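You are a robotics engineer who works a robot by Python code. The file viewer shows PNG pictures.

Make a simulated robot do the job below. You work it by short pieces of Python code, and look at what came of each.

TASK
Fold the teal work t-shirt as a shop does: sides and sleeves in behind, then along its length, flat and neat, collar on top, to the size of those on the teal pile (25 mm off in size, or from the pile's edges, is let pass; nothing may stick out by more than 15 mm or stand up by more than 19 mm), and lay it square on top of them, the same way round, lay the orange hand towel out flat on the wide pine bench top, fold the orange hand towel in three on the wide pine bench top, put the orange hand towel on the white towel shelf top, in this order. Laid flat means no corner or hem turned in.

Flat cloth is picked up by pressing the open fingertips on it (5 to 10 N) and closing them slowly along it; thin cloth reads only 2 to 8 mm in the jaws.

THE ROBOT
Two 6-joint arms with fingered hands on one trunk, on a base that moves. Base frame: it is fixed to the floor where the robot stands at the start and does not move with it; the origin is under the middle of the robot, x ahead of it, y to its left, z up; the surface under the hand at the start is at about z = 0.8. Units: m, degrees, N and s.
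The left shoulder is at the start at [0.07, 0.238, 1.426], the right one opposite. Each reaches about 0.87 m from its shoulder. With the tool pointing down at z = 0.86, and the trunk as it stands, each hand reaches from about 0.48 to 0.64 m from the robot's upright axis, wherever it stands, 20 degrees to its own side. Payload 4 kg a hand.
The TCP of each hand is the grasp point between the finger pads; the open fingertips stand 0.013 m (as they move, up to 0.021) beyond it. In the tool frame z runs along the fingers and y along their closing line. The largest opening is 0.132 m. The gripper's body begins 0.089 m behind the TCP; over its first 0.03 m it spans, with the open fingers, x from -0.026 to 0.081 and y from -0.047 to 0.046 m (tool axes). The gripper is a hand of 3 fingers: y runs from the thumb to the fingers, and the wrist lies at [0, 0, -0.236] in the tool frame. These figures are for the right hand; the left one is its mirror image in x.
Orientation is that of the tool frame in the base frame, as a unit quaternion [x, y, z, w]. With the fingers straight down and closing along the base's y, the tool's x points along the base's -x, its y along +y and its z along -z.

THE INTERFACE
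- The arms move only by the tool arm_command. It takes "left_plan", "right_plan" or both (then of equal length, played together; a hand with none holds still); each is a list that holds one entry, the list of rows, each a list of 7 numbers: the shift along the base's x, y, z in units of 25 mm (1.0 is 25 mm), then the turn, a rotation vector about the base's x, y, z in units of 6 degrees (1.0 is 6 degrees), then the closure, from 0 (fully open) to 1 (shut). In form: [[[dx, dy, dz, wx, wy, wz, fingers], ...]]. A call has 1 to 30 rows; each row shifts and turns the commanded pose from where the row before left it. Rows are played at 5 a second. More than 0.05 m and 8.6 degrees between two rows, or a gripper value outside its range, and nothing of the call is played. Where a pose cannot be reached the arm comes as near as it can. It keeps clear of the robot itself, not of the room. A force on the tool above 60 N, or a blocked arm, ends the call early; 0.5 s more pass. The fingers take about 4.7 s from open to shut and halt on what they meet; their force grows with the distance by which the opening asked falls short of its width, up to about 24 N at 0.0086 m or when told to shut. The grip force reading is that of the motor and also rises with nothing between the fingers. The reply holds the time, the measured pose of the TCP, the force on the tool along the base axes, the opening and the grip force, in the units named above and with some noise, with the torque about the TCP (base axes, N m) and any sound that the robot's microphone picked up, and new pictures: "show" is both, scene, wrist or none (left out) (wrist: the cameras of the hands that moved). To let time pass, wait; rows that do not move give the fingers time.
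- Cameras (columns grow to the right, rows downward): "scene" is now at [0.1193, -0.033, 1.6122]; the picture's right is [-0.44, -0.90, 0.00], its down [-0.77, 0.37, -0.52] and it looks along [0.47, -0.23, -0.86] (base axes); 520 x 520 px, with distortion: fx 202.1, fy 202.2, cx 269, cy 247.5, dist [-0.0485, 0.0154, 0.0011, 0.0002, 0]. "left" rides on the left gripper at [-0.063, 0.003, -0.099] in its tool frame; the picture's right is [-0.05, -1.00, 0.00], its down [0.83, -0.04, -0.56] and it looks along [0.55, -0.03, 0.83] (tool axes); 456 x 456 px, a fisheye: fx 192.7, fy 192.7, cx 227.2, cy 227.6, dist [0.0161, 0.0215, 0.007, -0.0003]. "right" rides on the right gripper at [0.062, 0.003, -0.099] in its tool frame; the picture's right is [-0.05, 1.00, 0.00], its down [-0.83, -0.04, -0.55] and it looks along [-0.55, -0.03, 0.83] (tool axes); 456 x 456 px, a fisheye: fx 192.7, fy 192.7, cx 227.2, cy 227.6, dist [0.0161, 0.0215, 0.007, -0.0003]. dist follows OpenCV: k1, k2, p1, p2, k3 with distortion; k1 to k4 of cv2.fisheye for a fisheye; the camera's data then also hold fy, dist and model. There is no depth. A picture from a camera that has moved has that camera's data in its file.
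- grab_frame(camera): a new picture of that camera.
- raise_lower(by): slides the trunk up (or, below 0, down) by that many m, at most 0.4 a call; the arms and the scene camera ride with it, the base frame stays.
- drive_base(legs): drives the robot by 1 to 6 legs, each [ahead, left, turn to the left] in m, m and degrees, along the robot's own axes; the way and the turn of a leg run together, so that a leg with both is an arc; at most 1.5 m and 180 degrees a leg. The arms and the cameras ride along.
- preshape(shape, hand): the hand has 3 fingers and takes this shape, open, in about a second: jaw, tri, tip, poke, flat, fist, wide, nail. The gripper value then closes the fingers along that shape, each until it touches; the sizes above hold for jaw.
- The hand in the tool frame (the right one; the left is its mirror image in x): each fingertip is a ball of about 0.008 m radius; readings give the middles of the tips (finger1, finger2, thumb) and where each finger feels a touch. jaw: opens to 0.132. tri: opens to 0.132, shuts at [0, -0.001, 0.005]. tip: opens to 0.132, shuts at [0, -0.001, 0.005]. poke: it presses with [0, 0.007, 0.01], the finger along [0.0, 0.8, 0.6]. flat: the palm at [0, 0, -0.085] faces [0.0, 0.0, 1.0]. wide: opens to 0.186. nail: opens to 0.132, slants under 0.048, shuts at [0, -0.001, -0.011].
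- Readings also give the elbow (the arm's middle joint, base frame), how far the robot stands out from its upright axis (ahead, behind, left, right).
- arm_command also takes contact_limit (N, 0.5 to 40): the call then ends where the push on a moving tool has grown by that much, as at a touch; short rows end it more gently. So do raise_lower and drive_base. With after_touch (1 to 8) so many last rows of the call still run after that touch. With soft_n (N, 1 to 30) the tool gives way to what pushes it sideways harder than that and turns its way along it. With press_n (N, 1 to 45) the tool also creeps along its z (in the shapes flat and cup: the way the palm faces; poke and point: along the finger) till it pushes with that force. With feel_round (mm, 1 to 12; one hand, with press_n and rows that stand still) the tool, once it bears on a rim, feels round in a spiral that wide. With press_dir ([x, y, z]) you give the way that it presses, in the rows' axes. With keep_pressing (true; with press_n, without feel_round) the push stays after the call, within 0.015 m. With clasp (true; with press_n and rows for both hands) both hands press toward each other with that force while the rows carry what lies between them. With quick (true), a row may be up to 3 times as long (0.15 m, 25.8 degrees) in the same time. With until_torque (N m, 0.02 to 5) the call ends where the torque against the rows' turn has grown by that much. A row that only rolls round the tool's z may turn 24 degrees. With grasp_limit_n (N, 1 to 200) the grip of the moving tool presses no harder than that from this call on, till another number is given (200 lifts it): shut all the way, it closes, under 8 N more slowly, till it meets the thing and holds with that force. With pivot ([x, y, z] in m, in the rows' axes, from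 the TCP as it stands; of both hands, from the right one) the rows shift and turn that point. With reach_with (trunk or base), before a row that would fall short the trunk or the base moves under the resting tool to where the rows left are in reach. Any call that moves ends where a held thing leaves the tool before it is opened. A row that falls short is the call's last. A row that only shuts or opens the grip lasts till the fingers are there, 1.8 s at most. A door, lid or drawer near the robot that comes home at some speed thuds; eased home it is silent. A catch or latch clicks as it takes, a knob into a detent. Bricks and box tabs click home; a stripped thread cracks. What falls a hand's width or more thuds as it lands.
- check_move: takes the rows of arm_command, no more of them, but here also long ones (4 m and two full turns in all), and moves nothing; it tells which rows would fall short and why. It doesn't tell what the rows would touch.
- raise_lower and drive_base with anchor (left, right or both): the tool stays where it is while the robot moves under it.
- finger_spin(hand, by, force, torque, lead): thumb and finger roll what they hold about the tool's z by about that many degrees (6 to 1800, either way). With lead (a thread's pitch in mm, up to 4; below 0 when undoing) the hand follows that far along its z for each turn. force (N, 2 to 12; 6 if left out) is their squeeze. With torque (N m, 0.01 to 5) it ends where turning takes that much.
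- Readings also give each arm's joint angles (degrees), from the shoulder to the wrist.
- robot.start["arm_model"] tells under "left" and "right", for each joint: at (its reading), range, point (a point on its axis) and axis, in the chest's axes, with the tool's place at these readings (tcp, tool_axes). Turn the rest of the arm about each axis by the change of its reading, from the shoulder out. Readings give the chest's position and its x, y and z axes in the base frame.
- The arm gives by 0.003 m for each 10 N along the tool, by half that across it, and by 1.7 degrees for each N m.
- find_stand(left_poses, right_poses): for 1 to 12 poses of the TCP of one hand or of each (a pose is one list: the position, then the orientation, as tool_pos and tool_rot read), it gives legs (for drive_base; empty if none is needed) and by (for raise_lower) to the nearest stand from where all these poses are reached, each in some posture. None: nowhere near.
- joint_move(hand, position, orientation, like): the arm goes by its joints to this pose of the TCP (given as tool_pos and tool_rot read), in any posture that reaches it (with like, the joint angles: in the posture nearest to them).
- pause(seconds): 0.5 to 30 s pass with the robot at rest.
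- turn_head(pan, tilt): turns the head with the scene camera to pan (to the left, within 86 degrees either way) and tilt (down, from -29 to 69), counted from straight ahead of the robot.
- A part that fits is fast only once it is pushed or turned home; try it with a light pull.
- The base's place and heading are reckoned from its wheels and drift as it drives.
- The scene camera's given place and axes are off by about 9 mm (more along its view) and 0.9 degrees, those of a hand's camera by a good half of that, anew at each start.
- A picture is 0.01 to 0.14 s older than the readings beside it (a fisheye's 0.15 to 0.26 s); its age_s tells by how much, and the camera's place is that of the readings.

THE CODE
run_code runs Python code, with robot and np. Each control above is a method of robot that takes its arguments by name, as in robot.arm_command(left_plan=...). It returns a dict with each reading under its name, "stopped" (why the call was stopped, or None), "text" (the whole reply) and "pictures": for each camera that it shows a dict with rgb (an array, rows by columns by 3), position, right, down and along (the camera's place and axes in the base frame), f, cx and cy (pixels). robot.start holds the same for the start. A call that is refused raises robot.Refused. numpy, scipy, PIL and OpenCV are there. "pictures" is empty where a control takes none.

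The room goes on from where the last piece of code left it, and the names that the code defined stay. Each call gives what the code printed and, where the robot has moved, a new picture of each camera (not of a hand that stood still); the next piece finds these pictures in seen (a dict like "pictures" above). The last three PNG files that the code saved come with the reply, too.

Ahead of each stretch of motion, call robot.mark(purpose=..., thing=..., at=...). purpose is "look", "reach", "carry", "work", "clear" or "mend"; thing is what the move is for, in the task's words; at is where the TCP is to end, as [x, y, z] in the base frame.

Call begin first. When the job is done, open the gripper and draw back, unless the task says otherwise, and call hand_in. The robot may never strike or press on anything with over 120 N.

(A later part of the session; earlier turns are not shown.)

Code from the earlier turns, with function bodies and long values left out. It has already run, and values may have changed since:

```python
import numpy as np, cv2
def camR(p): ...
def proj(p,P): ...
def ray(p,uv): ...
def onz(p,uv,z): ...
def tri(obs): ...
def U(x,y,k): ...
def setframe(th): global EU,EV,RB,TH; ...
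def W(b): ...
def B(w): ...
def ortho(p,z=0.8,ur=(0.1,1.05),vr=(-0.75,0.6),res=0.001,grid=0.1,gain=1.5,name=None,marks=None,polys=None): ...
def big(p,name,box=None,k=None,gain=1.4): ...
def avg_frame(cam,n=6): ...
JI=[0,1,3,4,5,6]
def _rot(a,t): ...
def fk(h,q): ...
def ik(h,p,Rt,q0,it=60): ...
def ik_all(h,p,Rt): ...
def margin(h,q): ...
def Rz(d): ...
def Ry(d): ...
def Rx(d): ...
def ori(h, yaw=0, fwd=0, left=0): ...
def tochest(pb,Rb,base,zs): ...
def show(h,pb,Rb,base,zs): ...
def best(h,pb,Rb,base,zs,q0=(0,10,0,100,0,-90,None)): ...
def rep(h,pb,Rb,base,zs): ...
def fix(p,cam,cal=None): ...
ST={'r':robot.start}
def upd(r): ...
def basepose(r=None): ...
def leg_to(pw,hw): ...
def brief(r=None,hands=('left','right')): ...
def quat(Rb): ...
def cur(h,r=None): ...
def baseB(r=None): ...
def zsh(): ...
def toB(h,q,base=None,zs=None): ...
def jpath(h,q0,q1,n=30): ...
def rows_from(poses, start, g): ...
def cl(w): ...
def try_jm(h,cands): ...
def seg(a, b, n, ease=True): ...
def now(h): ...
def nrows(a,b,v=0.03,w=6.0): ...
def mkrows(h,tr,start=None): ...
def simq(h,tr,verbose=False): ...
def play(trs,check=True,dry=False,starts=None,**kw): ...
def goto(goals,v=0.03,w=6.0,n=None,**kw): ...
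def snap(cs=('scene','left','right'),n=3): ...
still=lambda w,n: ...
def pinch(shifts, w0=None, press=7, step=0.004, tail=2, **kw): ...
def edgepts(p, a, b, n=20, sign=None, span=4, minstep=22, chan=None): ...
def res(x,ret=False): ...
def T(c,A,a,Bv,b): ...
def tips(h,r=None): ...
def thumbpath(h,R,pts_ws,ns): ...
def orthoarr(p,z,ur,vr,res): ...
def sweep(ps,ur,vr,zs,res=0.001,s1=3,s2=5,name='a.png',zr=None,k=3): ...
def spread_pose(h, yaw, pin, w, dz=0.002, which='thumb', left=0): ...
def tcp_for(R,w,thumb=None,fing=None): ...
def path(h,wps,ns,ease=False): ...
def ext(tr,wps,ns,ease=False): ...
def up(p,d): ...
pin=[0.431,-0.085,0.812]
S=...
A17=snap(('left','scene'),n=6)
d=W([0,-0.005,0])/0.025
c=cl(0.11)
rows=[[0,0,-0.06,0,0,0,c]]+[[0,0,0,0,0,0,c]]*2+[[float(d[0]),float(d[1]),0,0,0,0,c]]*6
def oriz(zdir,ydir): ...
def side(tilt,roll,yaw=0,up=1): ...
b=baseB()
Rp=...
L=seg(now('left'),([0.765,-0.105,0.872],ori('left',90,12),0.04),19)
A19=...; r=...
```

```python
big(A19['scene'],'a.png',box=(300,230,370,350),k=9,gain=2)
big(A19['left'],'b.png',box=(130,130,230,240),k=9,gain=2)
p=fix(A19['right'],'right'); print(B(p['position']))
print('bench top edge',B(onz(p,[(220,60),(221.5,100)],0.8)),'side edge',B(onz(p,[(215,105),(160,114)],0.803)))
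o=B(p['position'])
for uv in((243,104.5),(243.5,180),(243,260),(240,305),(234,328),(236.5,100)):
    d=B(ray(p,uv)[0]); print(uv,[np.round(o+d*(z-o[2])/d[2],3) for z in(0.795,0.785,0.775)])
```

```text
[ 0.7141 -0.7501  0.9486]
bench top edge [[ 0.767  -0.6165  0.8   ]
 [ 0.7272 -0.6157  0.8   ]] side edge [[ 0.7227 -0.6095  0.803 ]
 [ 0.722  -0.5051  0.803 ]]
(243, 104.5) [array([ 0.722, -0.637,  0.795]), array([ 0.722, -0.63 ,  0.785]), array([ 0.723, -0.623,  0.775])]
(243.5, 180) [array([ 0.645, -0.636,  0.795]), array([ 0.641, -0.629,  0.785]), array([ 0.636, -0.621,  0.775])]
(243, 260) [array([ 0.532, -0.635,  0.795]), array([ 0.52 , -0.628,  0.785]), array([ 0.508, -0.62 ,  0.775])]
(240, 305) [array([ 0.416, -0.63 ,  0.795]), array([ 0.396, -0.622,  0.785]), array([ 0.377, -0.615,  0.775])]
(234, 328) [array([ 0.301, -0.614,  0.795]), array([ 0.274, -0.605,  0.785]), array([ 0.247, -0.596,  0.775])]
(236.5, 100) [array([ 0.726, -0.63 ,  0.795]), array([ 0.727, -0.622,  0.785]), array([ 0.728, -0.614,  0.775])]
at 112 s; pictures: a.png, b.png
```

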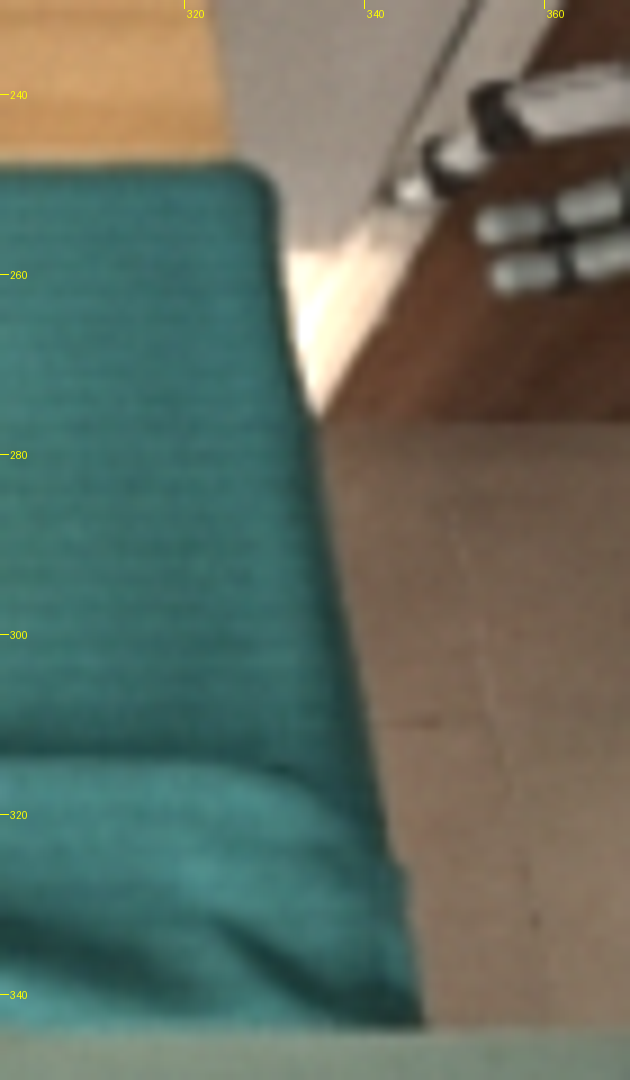

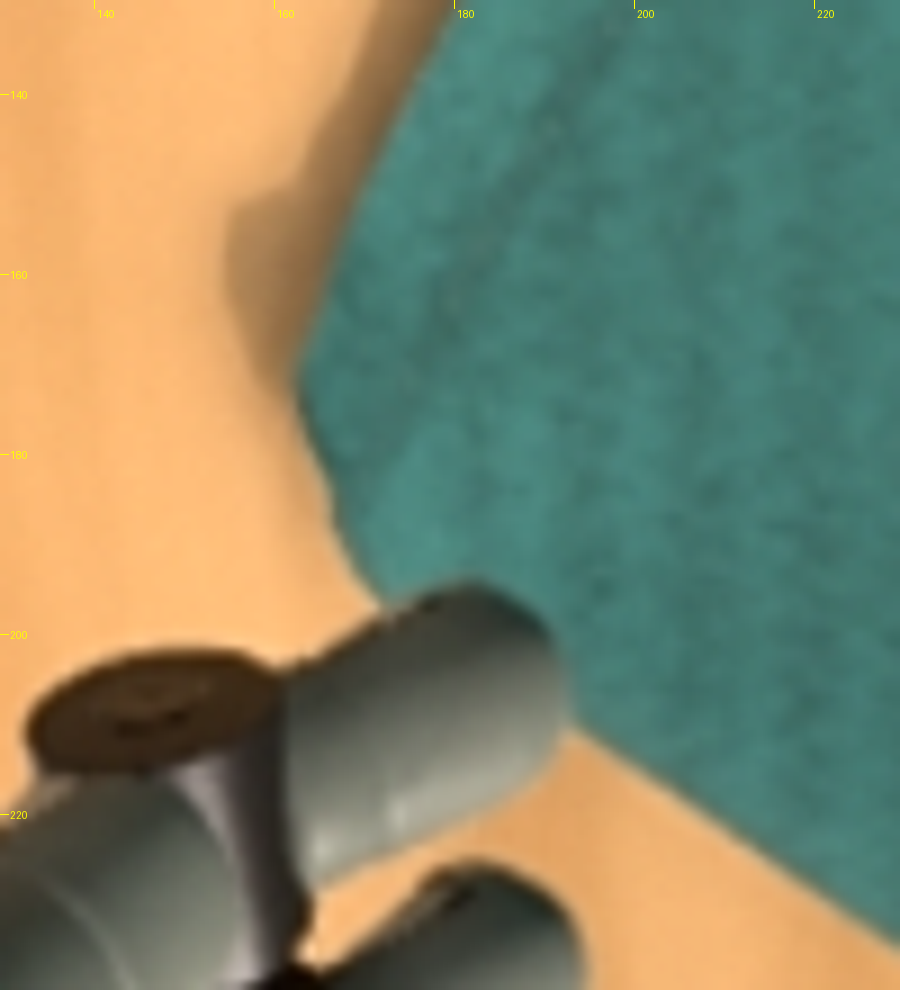

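```python
print(tri([(fix(A19['scene'],'scene'),(330,252.5)),(p,(243,104.5))])[0]@RB)
robot.mark(purpose='reach',thing='teal work t-shirt',at=W([0.83,-0.10,0.815]).tolist())
r=upd(robot.drive_base(legs=[[0.04,0,0]])); brief(); print(baseB())
A20=snap(('left','right'),n=4)
p=fix(A20['right'],'right'); big(A20['right'],'c.png',box=(140,60,340,260),gain=2.0,k=5)
ortho(fix(A20['left'],'left'),z=0.804,ur=(0.6,0.92),vr=(-0.28,0.06),res=0.0003,grid=0.02,name='b.png',gain=2.0)
ortho(p,z=0.801,ur=(0.6,0.84),vr=(-0.68,-0.48),res=0.0003,grid=0.01,name='a.png',gain=2.0)
```

```text
[ 0.7188 -0.6316  0.7835]
t 114.0 stopped None base [0.0391, -0.4432, -22.6] chest z 1.2907
  left B [ 0.8067 -0.1066  0.8729] F [-0.6  0.2 -0.1] w 0.04 gf 0.0 q [27.6, 7.8, 0.0, 82.8, 7.4, -98.8, -1.3]
  right B [ 0.694  -0.6827  0.8713] F [ 1.  -1.8 -1.2] w 0.0499 gf 0.0 q [15.1, 30.6, 0.0, 82.3, 70.7, -98.9, 92.4]
(np.float64(0.2057289869453991), np.float64(-0.39450048660352727), np.float64(-0.10000000000000142))
at 114 s; pictures: scene, right, left, c.png, b.png, a.png
```

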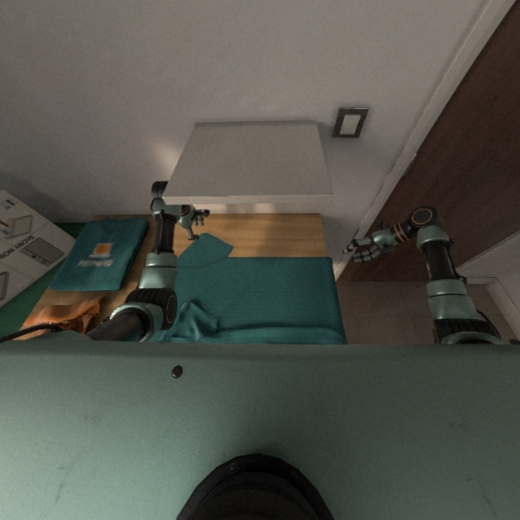

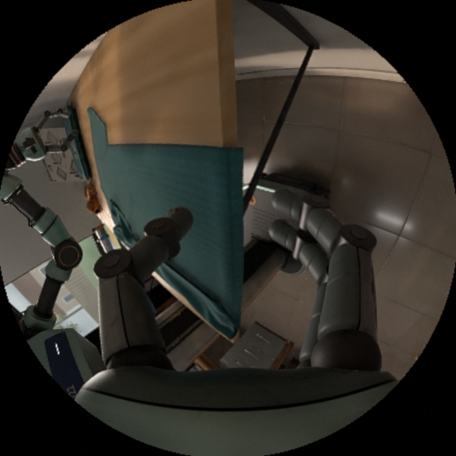

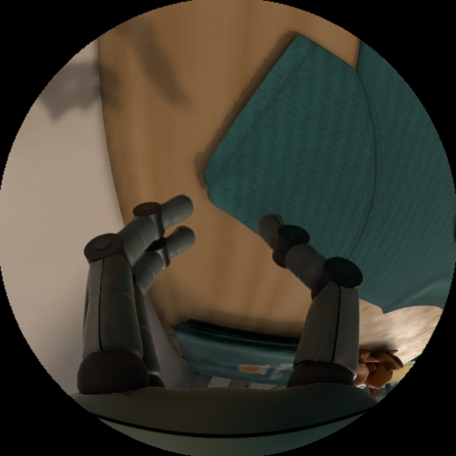

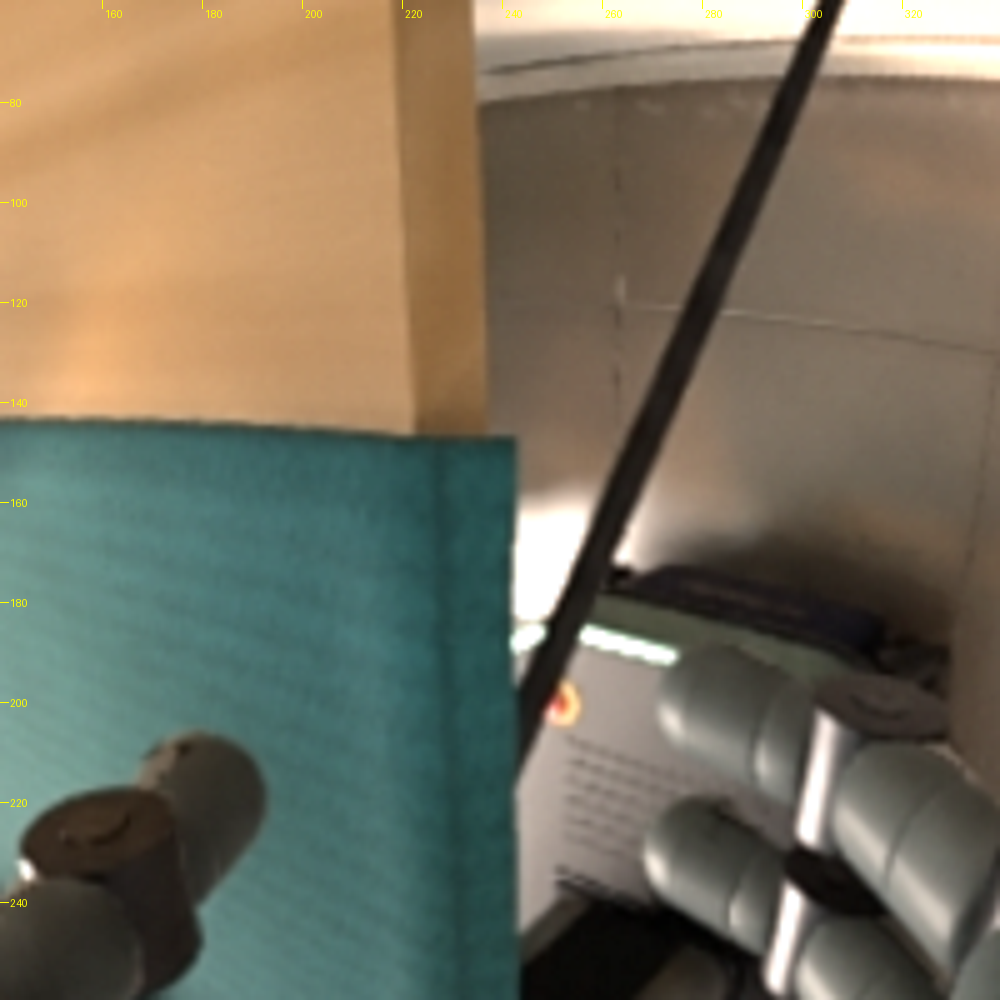

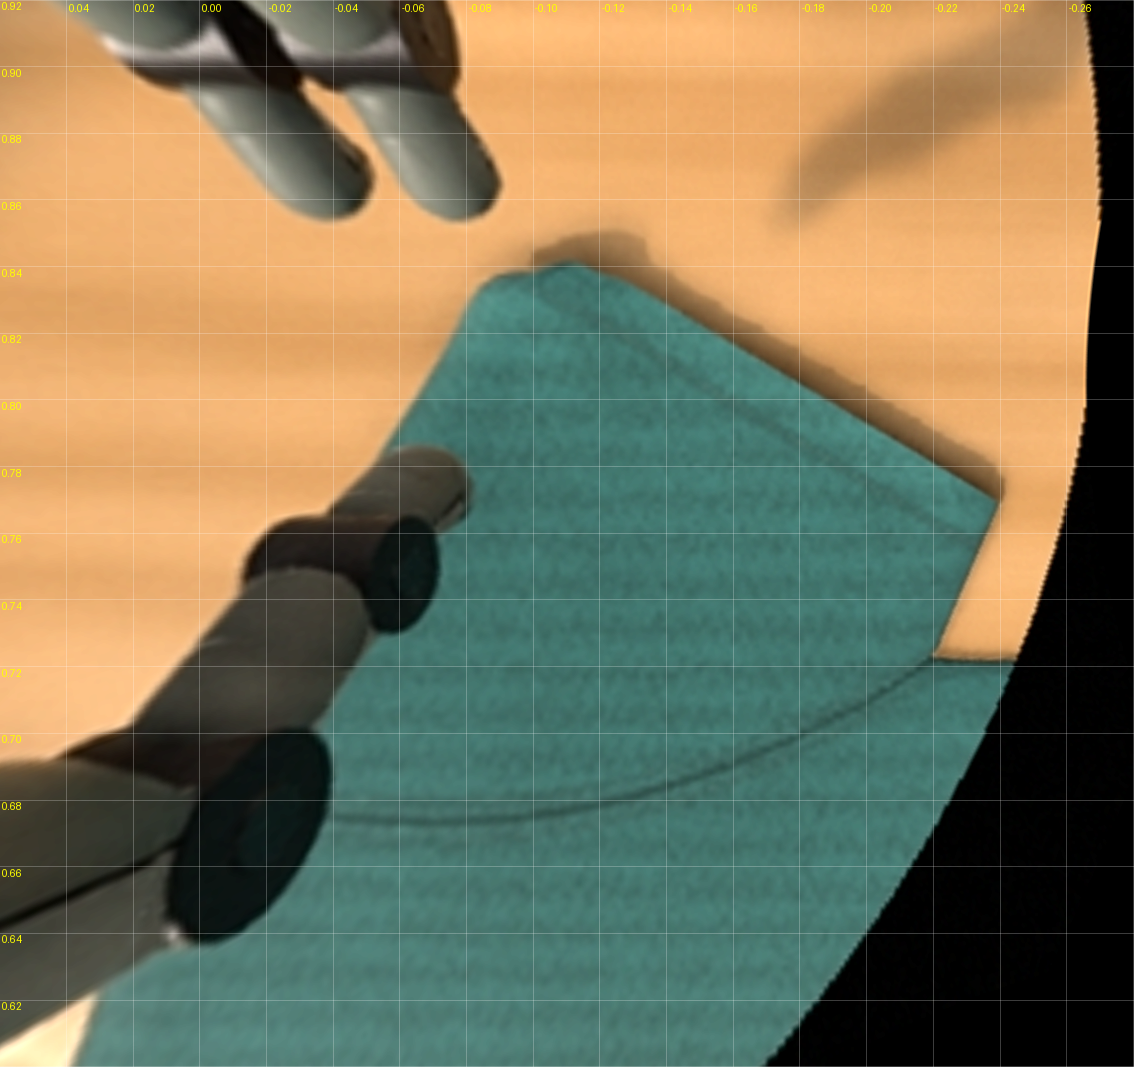

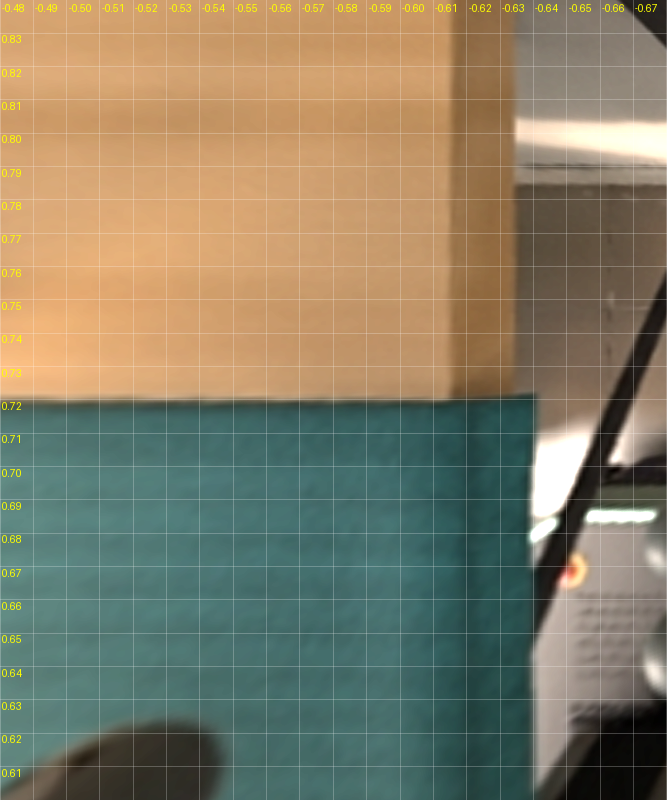

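```python
RLg=ori('left',90,-1); RRg=side(38,0,0,-1)
gl=tcp_for(RLg,0.036,fing=[0.853,-0.103,0.812])
def fp(p,w,R=RRg): return (tcp_for(R,max(w,0.004),fing=p),R,w)
Rp=path('right',[fp([0.702,-0.665,0.80],0.055),fp([0.702,-0.652,0.767],0.055),fp([0.702,-0.627,0.766],0.055)],[4,3,3])
L=path('left',[(gl+[0,0,0.02],RLg,0.036),(gl,RLg,0.036)],[7,3])
r=play({'left':L,'right':Rp})
if r:
    brief(); print(tips('left'),tips('right')); A21=snap(('left','right'),n=4)
    big(A21['right'],'c.png',box=(130,110,330,310),gain=2.0,k=5); big(A21['left'],'b.png',box=(130,110,330,310),gain=2.0,k=5)
```

```text
left rows 10 ik err 0.0002 margin 17 end q [ 44.   6.   0.  47.   4. -92.  -4.]
right rows 10 ik err 0.0001 margin 17 end q [ 19.  19.   0.  62.  69. -92.  78.]
t 116.5 stopped None base [0.0389, -0.4431, -22.6] chest z 1.2907
  left B [ 0.8273 -0.1025  0.8173] F [-0.1 -0.3  0.1] w 0.0378 gf 0.0 q [42.2, 5.9, 0.0, 49.5, 4.1, -92.7, -4.1]
  right B [ 0.7019 -0.6084  0.7971] F [ 0.7 -2.1 -1.2] w 0.0544 gf 0.0 q [17.3, 19.2, 0.0, 64.6, 69.5, -92.2, 79.4]
[[ 0.8539 -0.115   0.8122]
 [ 0.8544 -0.0905  0.8119]
 [ 0.7997 -0.102   0.8139]] [[ 0.7139 -0.6261  0.7668]
 [ 0.6894 -0.6263  0.7671]
 [ 0.7022 -0.583   0.8234]]
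at 116 s; pictures: scene, right, left, c.png, b.png
```

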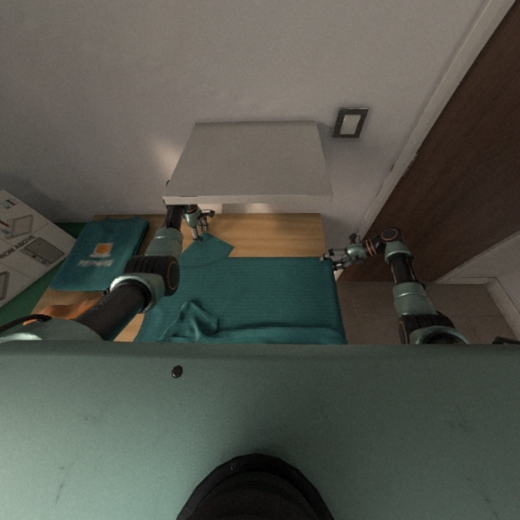

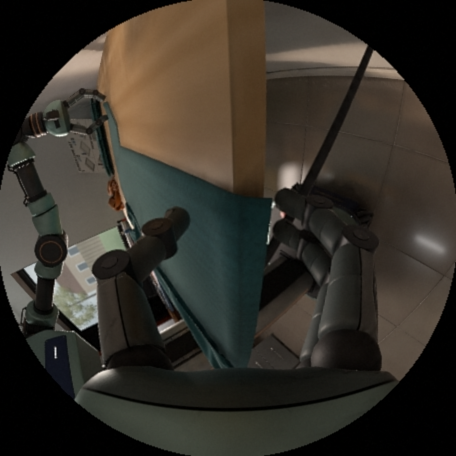

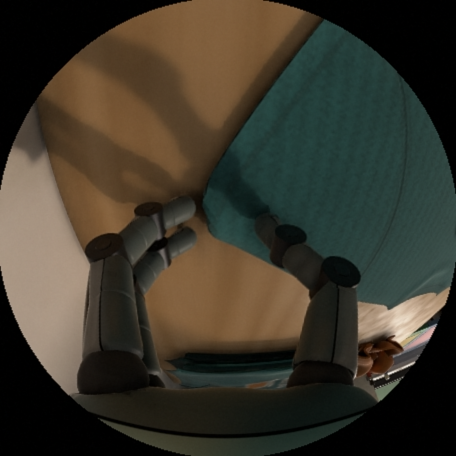

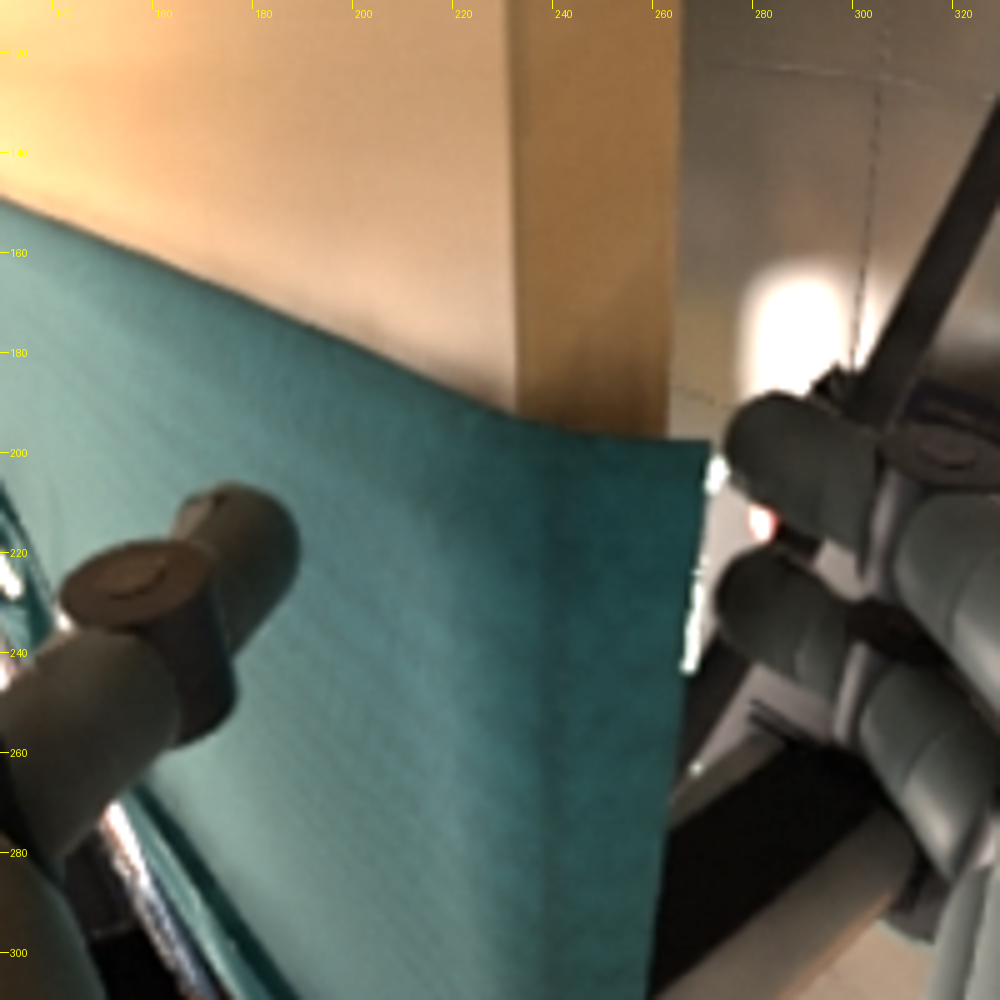

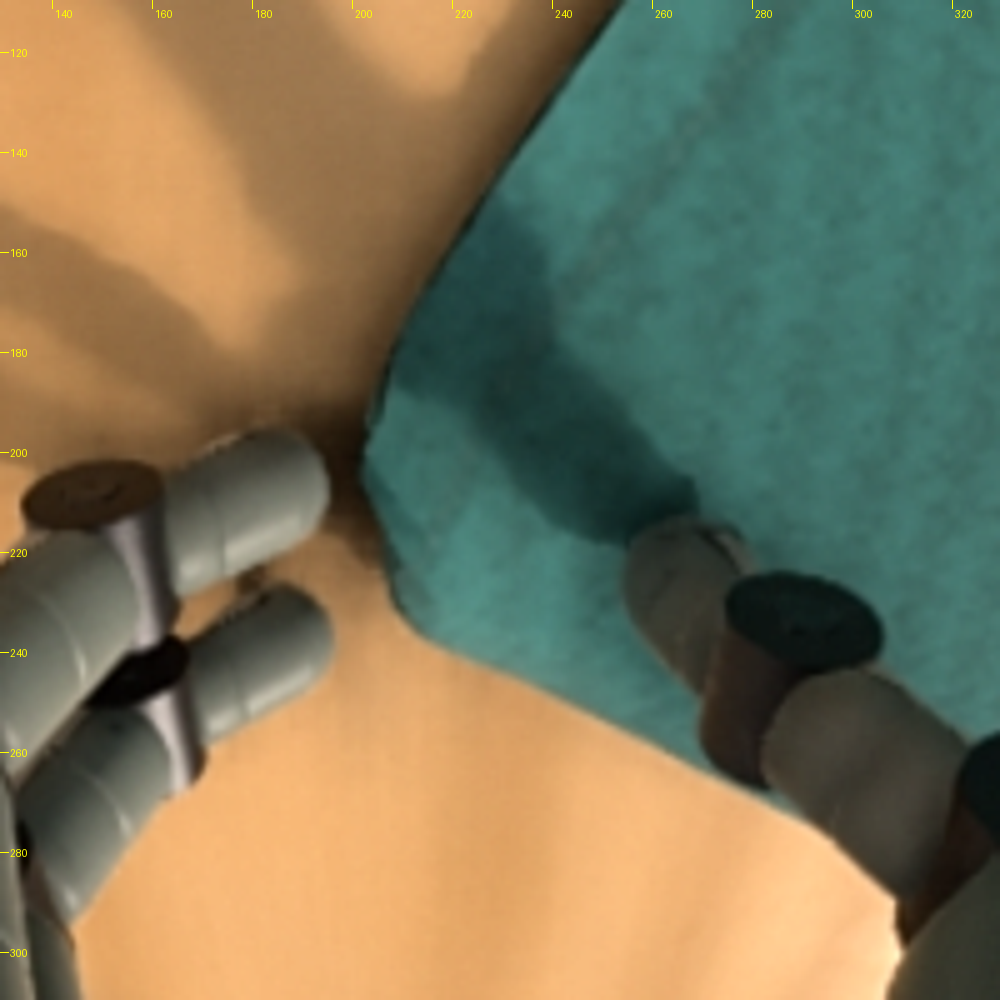

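```python
print(T('right',A20,(242.5,147),A21,(271.3,197.5)))
robot.mark(purpose='work',thing='teal work t-shirt',at=W([0.702,-0.622,0.807]).tolist())
Rp=path('right',[fp([0.702,-0.6255,0.777],0.05),fp([0.702,-0.628,0.789],0.04),fp([0.702,-0.627,0.80],0.025),fp([0.702,-0.627,0.801],0.01),fp([0.702,-0.627,0.801],0),fp([0.702,-0.627,0.801],0)],[2,2,3,3,1,1])
r=play({'right':Rp}); brief()
rows=[[0,0,-0.12,0,0,0,cl(0.036)]]+[[0,0,0,0,0,0,cl(0.036)]]*2
r=upd(robot.arm_command(left_plan=[rows],press_n=7)); brief(hands=['left']); print(tips('left'))
r=pinch({'left':[-1,0,0]}); brief()
A22=snap(('left','right'),n=3)
big(A22['right'],'c.png',box=(130,110,330,310),gain=2.0,k=5); big(A22['left'],'b.png',box=(130,110,330,310),gain=2.0,k=5)
```

```text
(array([ 0.7182, -0.6287,  0.7843]), 0.6)
right rows 12 ik err 0.0001 margin 21 end q [ 19.  21.   0.  64.  72. -94.  79.]
t 119.3 stopped None base [0.0389, -0.4431, -22.6] chest z 1.2907
  left B [ 0.8271 -0.1027  0.8173] F [ 0.  -0.3 -0.1] w 0.0378 gf 0.0 q [42.2, 5.9, 0.0, 49.6, 4.1, -92.7, -4.1]
  right B [ 0.7017 -0.6252  0.8121] F [ 0.9 -1.9 -1.1] w 0.0 gf 0.0 q [17.2, 21.7, 0.0, 66.2, 71.9, -93.7, 80.5]
t 120.7 stopped None base [0.0389, -0.4431, -22.6] chest z 1.2908
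  left B [ 0.8277 -0.1027  0.8148] F [0.  0.4 9. ] w 0.0378 gf 0.1 q [42.7, 5.9, 0.0, 48.1, 4.1, -91.7, -4.2]
[[ 0.8532 -0.1149  0.8096]
 [ 0.8548 -0.0907  0.8094]
 [ 0.7998 -0.1026  0.8114]]
t 123.3 stopped None base [0.0389, -0.4431, -22.7] chest z 1.2907
  left B [ 0.8137 -0.1031  0.8117] F [ 2.4 -0.2  7.7] w 0.008 gf 23.6 q [38.4, 6.3, 0.0, 55.0, 4.8, -93.9, -3.8]
  right B [ 0.7019 -0.6255  0.8123] F [ 0.6 -2.2 -1.2] w 0.0 gf 4.8 q [17.2, 21.7, 0.0, 66.2, 72.0, -93.4, 80.8]
at 126 s; pictures: scene, right, left, c.png, b.png
```

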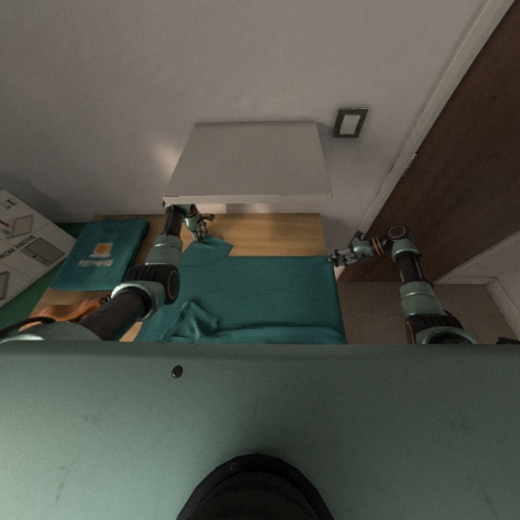

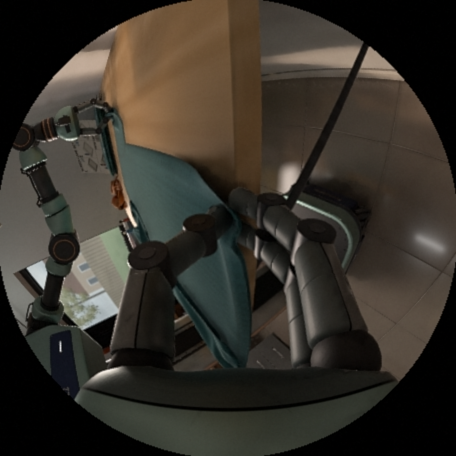

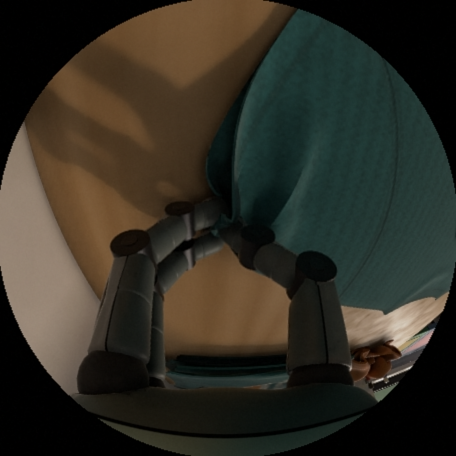

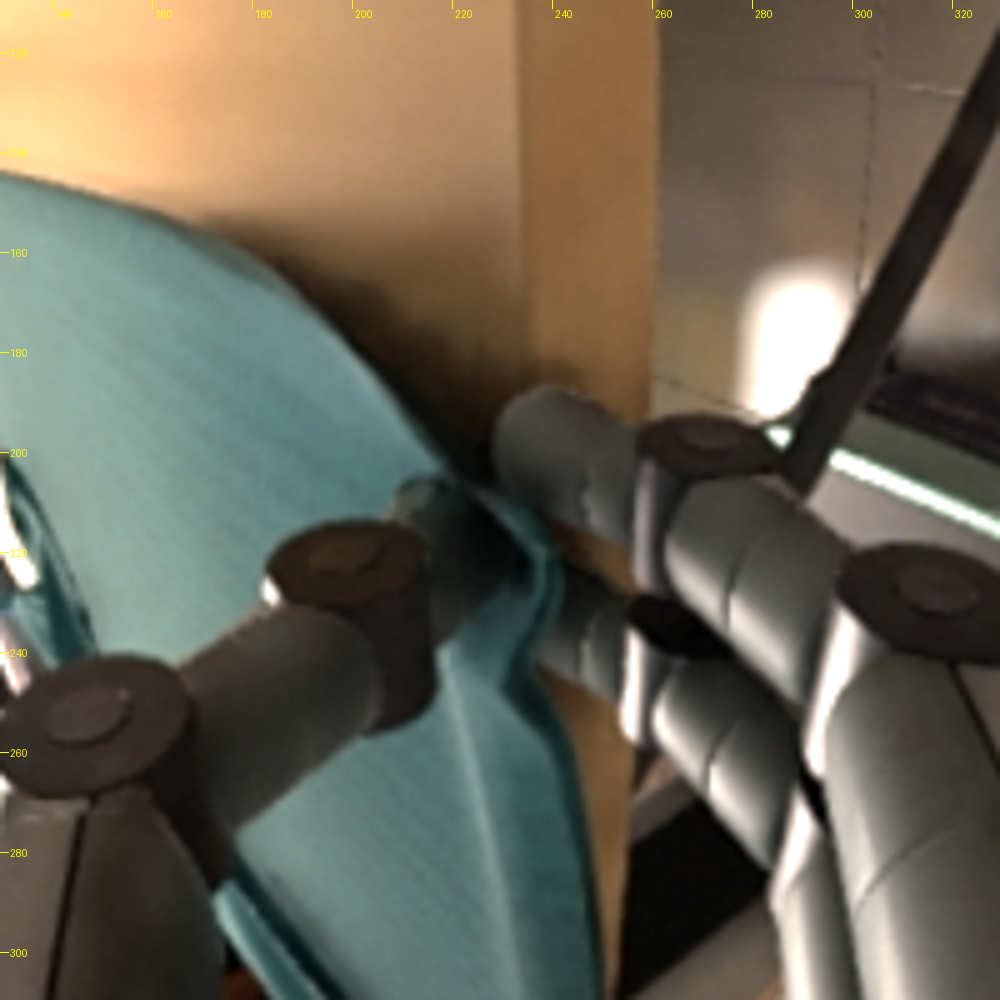

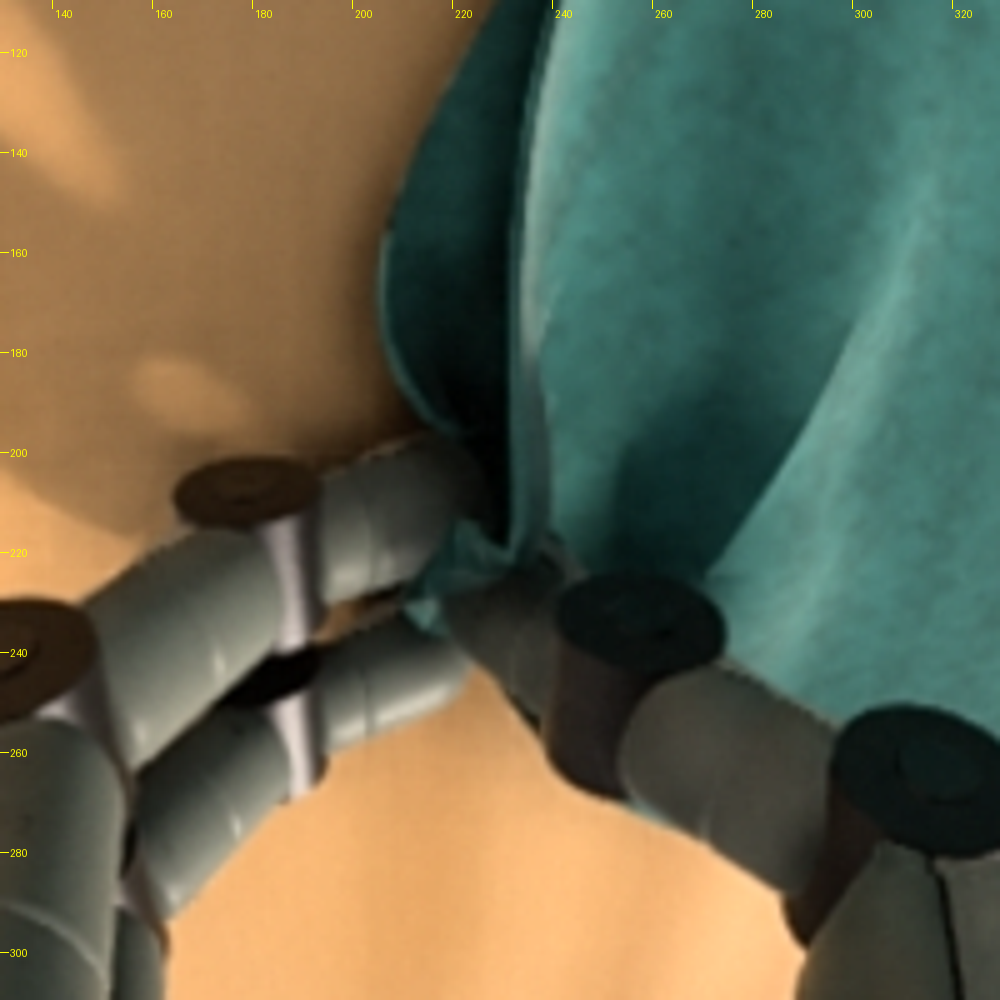

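```python
def arcL(phi):
    a=np.radians(phi); s=phi/180
    u=0.616+(0.198)*np.cos(a); z=0.812+0.14*np.sin(a)+0.022*s
    return ([u,-0.103,z],ori('left',90,28*min(1,phi/100)),0)
def arcR(phi):
    a=np.radians(phi); s=phi/180
    u=0.616+0.086*np.cos(a); z=0.812+0.062*np.sin(a)+0.012*s
    return ([u,-0.6255,z],side(np.interp(phi,[0,80,180],[38,20,22]),-phi,0,-1),0)
for zs in(1.29,1.38):
    for h,f in(('left',arcL),('right',arcR)):
        q=np.array(ST['r'][h+'_joint angles']); o=[]
        for phi in range(0,181,15):
            pp,R=tochest(*f(phi)[:2],baseB(),zs); q,e=ik(h,pp,R,q); o.append((phi,round(margin(h,q)),round(e*1000)))
        print(zs,h,o)
robot.mark(purpose='work',thing='teal work t-shirt',at=W(arcL(180)[0]).tolist())
ph=[3,8,14,20,26,33,40,47,53,58,62]
r=play({'left':[arcL(p) for p in ph],'right':[arcR(p) for p in ph]})
if r:
    brief(); A=snap(n=2); big(A['right'],'c.png',box=(60,60,400,400),gain=2.0,k=3)
```

```text
1.29 left [(0, 22, 0), (15, 16, 0), (30, 11, 0), (45, 6, 0), (60, 4, 0), (75, 5, 0), (90, 4, 0), (105, 0, 54), (120, 0, 112), (135, 0, 129), (150, 0, 120), (165, 0, 64), (180, 0, 15)]
1.29 right [(0, 21, 0), (15, 20, 0), (30, 19, 0), (45, 19, 0), (60, 20, 0), (75, 21, 0), (90, 23, 0), (105, 25, 0), (120, 27, 0), (135, 29, 0), (150, 30, 0), (165, 30, 0), (180, 29, 0)]
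1.38 left [(0, 20, 0), (15, 29, 0), (30, 25, 0), (45, 21, 0), (60, 19, 0), (75, 21, 0), (90, 13, 0), (105, 6, 0), (120, 2, 0), (135, 2, 0), (150, 6, 0), (165, 6, 0), (180, 8, 0)]
1.38 right [(0, 29, 0), (15, 27, 0), (30, 24, 0), (45, 22, 0), (60, 20, 0), (75, 19, 0), (90, 20, 0), (105, 21, 0), (120, 23, 0), (135, 24, 0), (150, 25, 0), (165, 25, 0), (180, 25, 0)]
left rows 11 ik err 0.0001 margin 4 end q [  13.   15.    0.  116.   16. -111.    7.]
right rows 11 ik err 0.0001 margin 19 end q [ 10.  28.   0.  74.  93. -95.  21.]
t 130.2 stopped None base [0.0389, -0.4431, -22.7] chest z 1.2907
  left B [ 0.7059 -0.1028  0.9384] F [-0.9 -0.3 -0.7] w 0.0058 gf 23.8 q [12.1, 16.2, 0.0, 116.7, 17.4, -110.8, 7.9]
  right B [ 0.656  -0.6252  0.8702] F [ 0.9 -2.2 -1.4] w 0.0 gf 22.9 q [8.2, 28.8, 0.0, 75.9, 94.0, -94.4, 21.0]
at 133 s; pictures: scene, right, left, c.png
```

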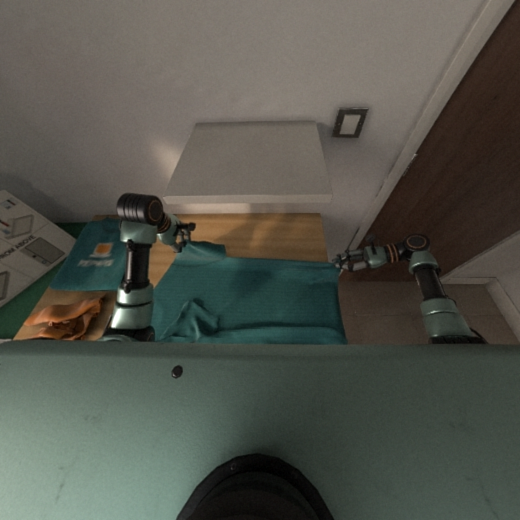

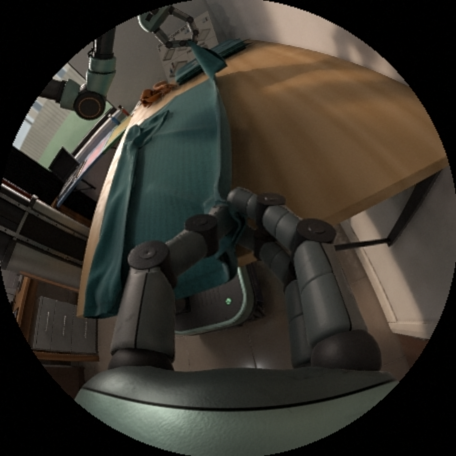

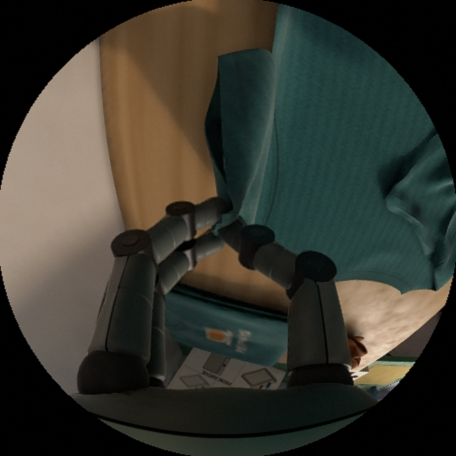

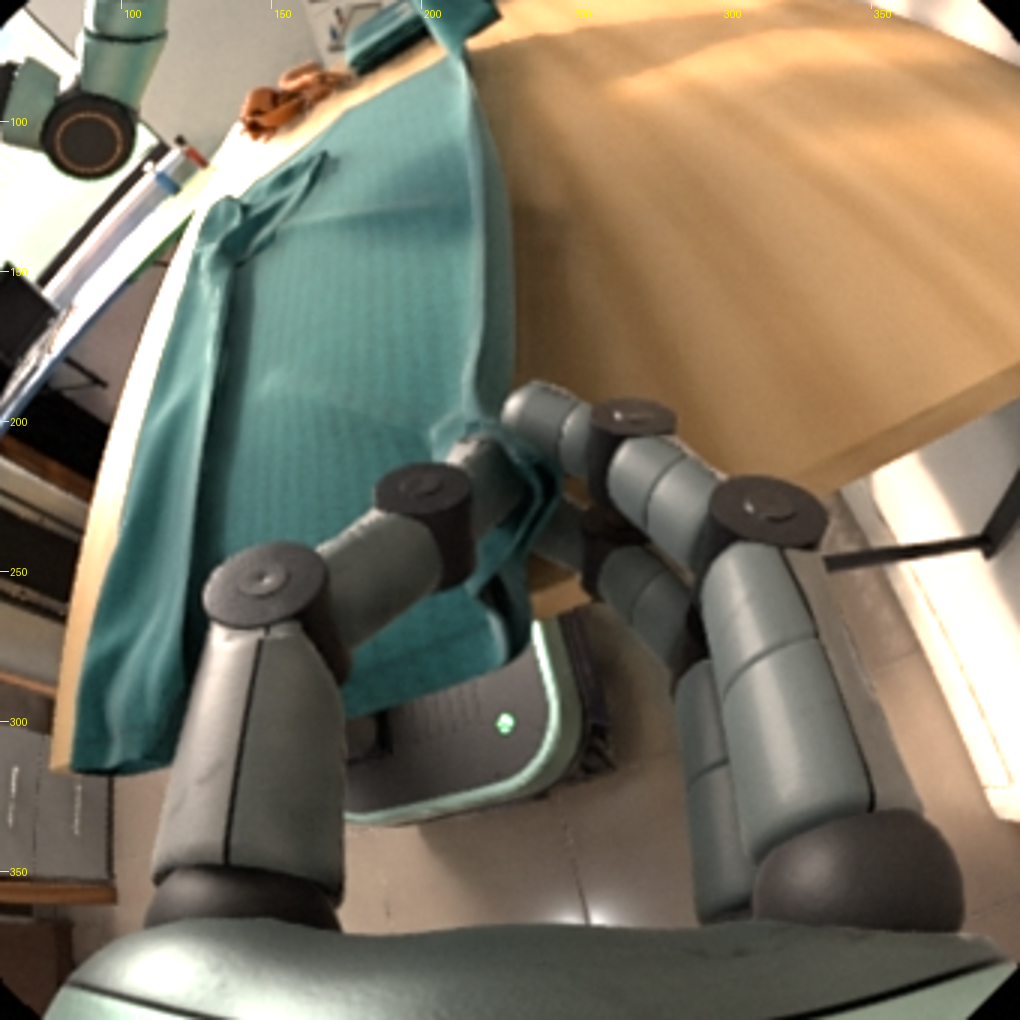

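```python
r=upd(robot.raise_lower(by=0.11,anchor='both')); brief()
ph=[66,72,79,86,94,102,110,118,126,134,141,148,154,160,165,168]
r=play({'left':[arcL(p) for p in ph],'right':[arcR(p) for p in ph]})
if r:
    brief(); A23=snap(n=4); big(A23['right'],'c.png',box=(60,60,400,400),gain=2.0,k=3)
    ortho(fix(A23['scene'],'scene'),z=0.808,name='a.png',ur=(0.35,0.8),vr=(-0.7,0.15),res=0.0007,grid=0.05,gain=1.8)
    big(A23['left'],'b.png',gain=2.2,k=2.4)
```

```text
t 136.1 stopped None base [0.0389, -0.4431, -22.6] chest z 1.401
  left B [ 0.7065 -0.1023  0.9383] F [-0.9 -0.4 -0.3] w 0.0054 gf 23.6 q [4.1, 12.6, 0.0, 105.1, 12.3, -92.1, 3.4]
  right B [ 0.6564 -0.6244  0.8698] F [ 0.7 -2.  -1.4] w 0.0 gf 23.9 q [17.6, 21.2, 0.0, 44.4, 83.7, -93.7, -1.8]
left rows 16 ik err 0.0001 margin 6 end q [-58.  20.   0. 127.   2. -41.  19.]
right rows 16 ik err 0.0001 margin 19 end q [  -3.   25.    0.   59.   93.  -91. -112.]
t 140.9 stopped None base [0.0389, -0.4431, -22.6] chest z 1.4009
  left B [ 0.4223 -0.1027  0.862 ] F [-1.3 -0.6 -0.3] w 0.0054 gf 24.0 q [-58.5, 22.1, 0.0, 127.0, 2.3, -40.2, 20.7]
  right B [ 0.5313 -0.6267  0.8363] F [ 1.1 -2.  -1.2] w 0.0 gf 24.7 q [-4.2, 24.8, 0.0, 60.2, 93.6, -90.0, -111.5]
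at 141 s; pictures: scene, right, left, c.png, a.png, b.png
```

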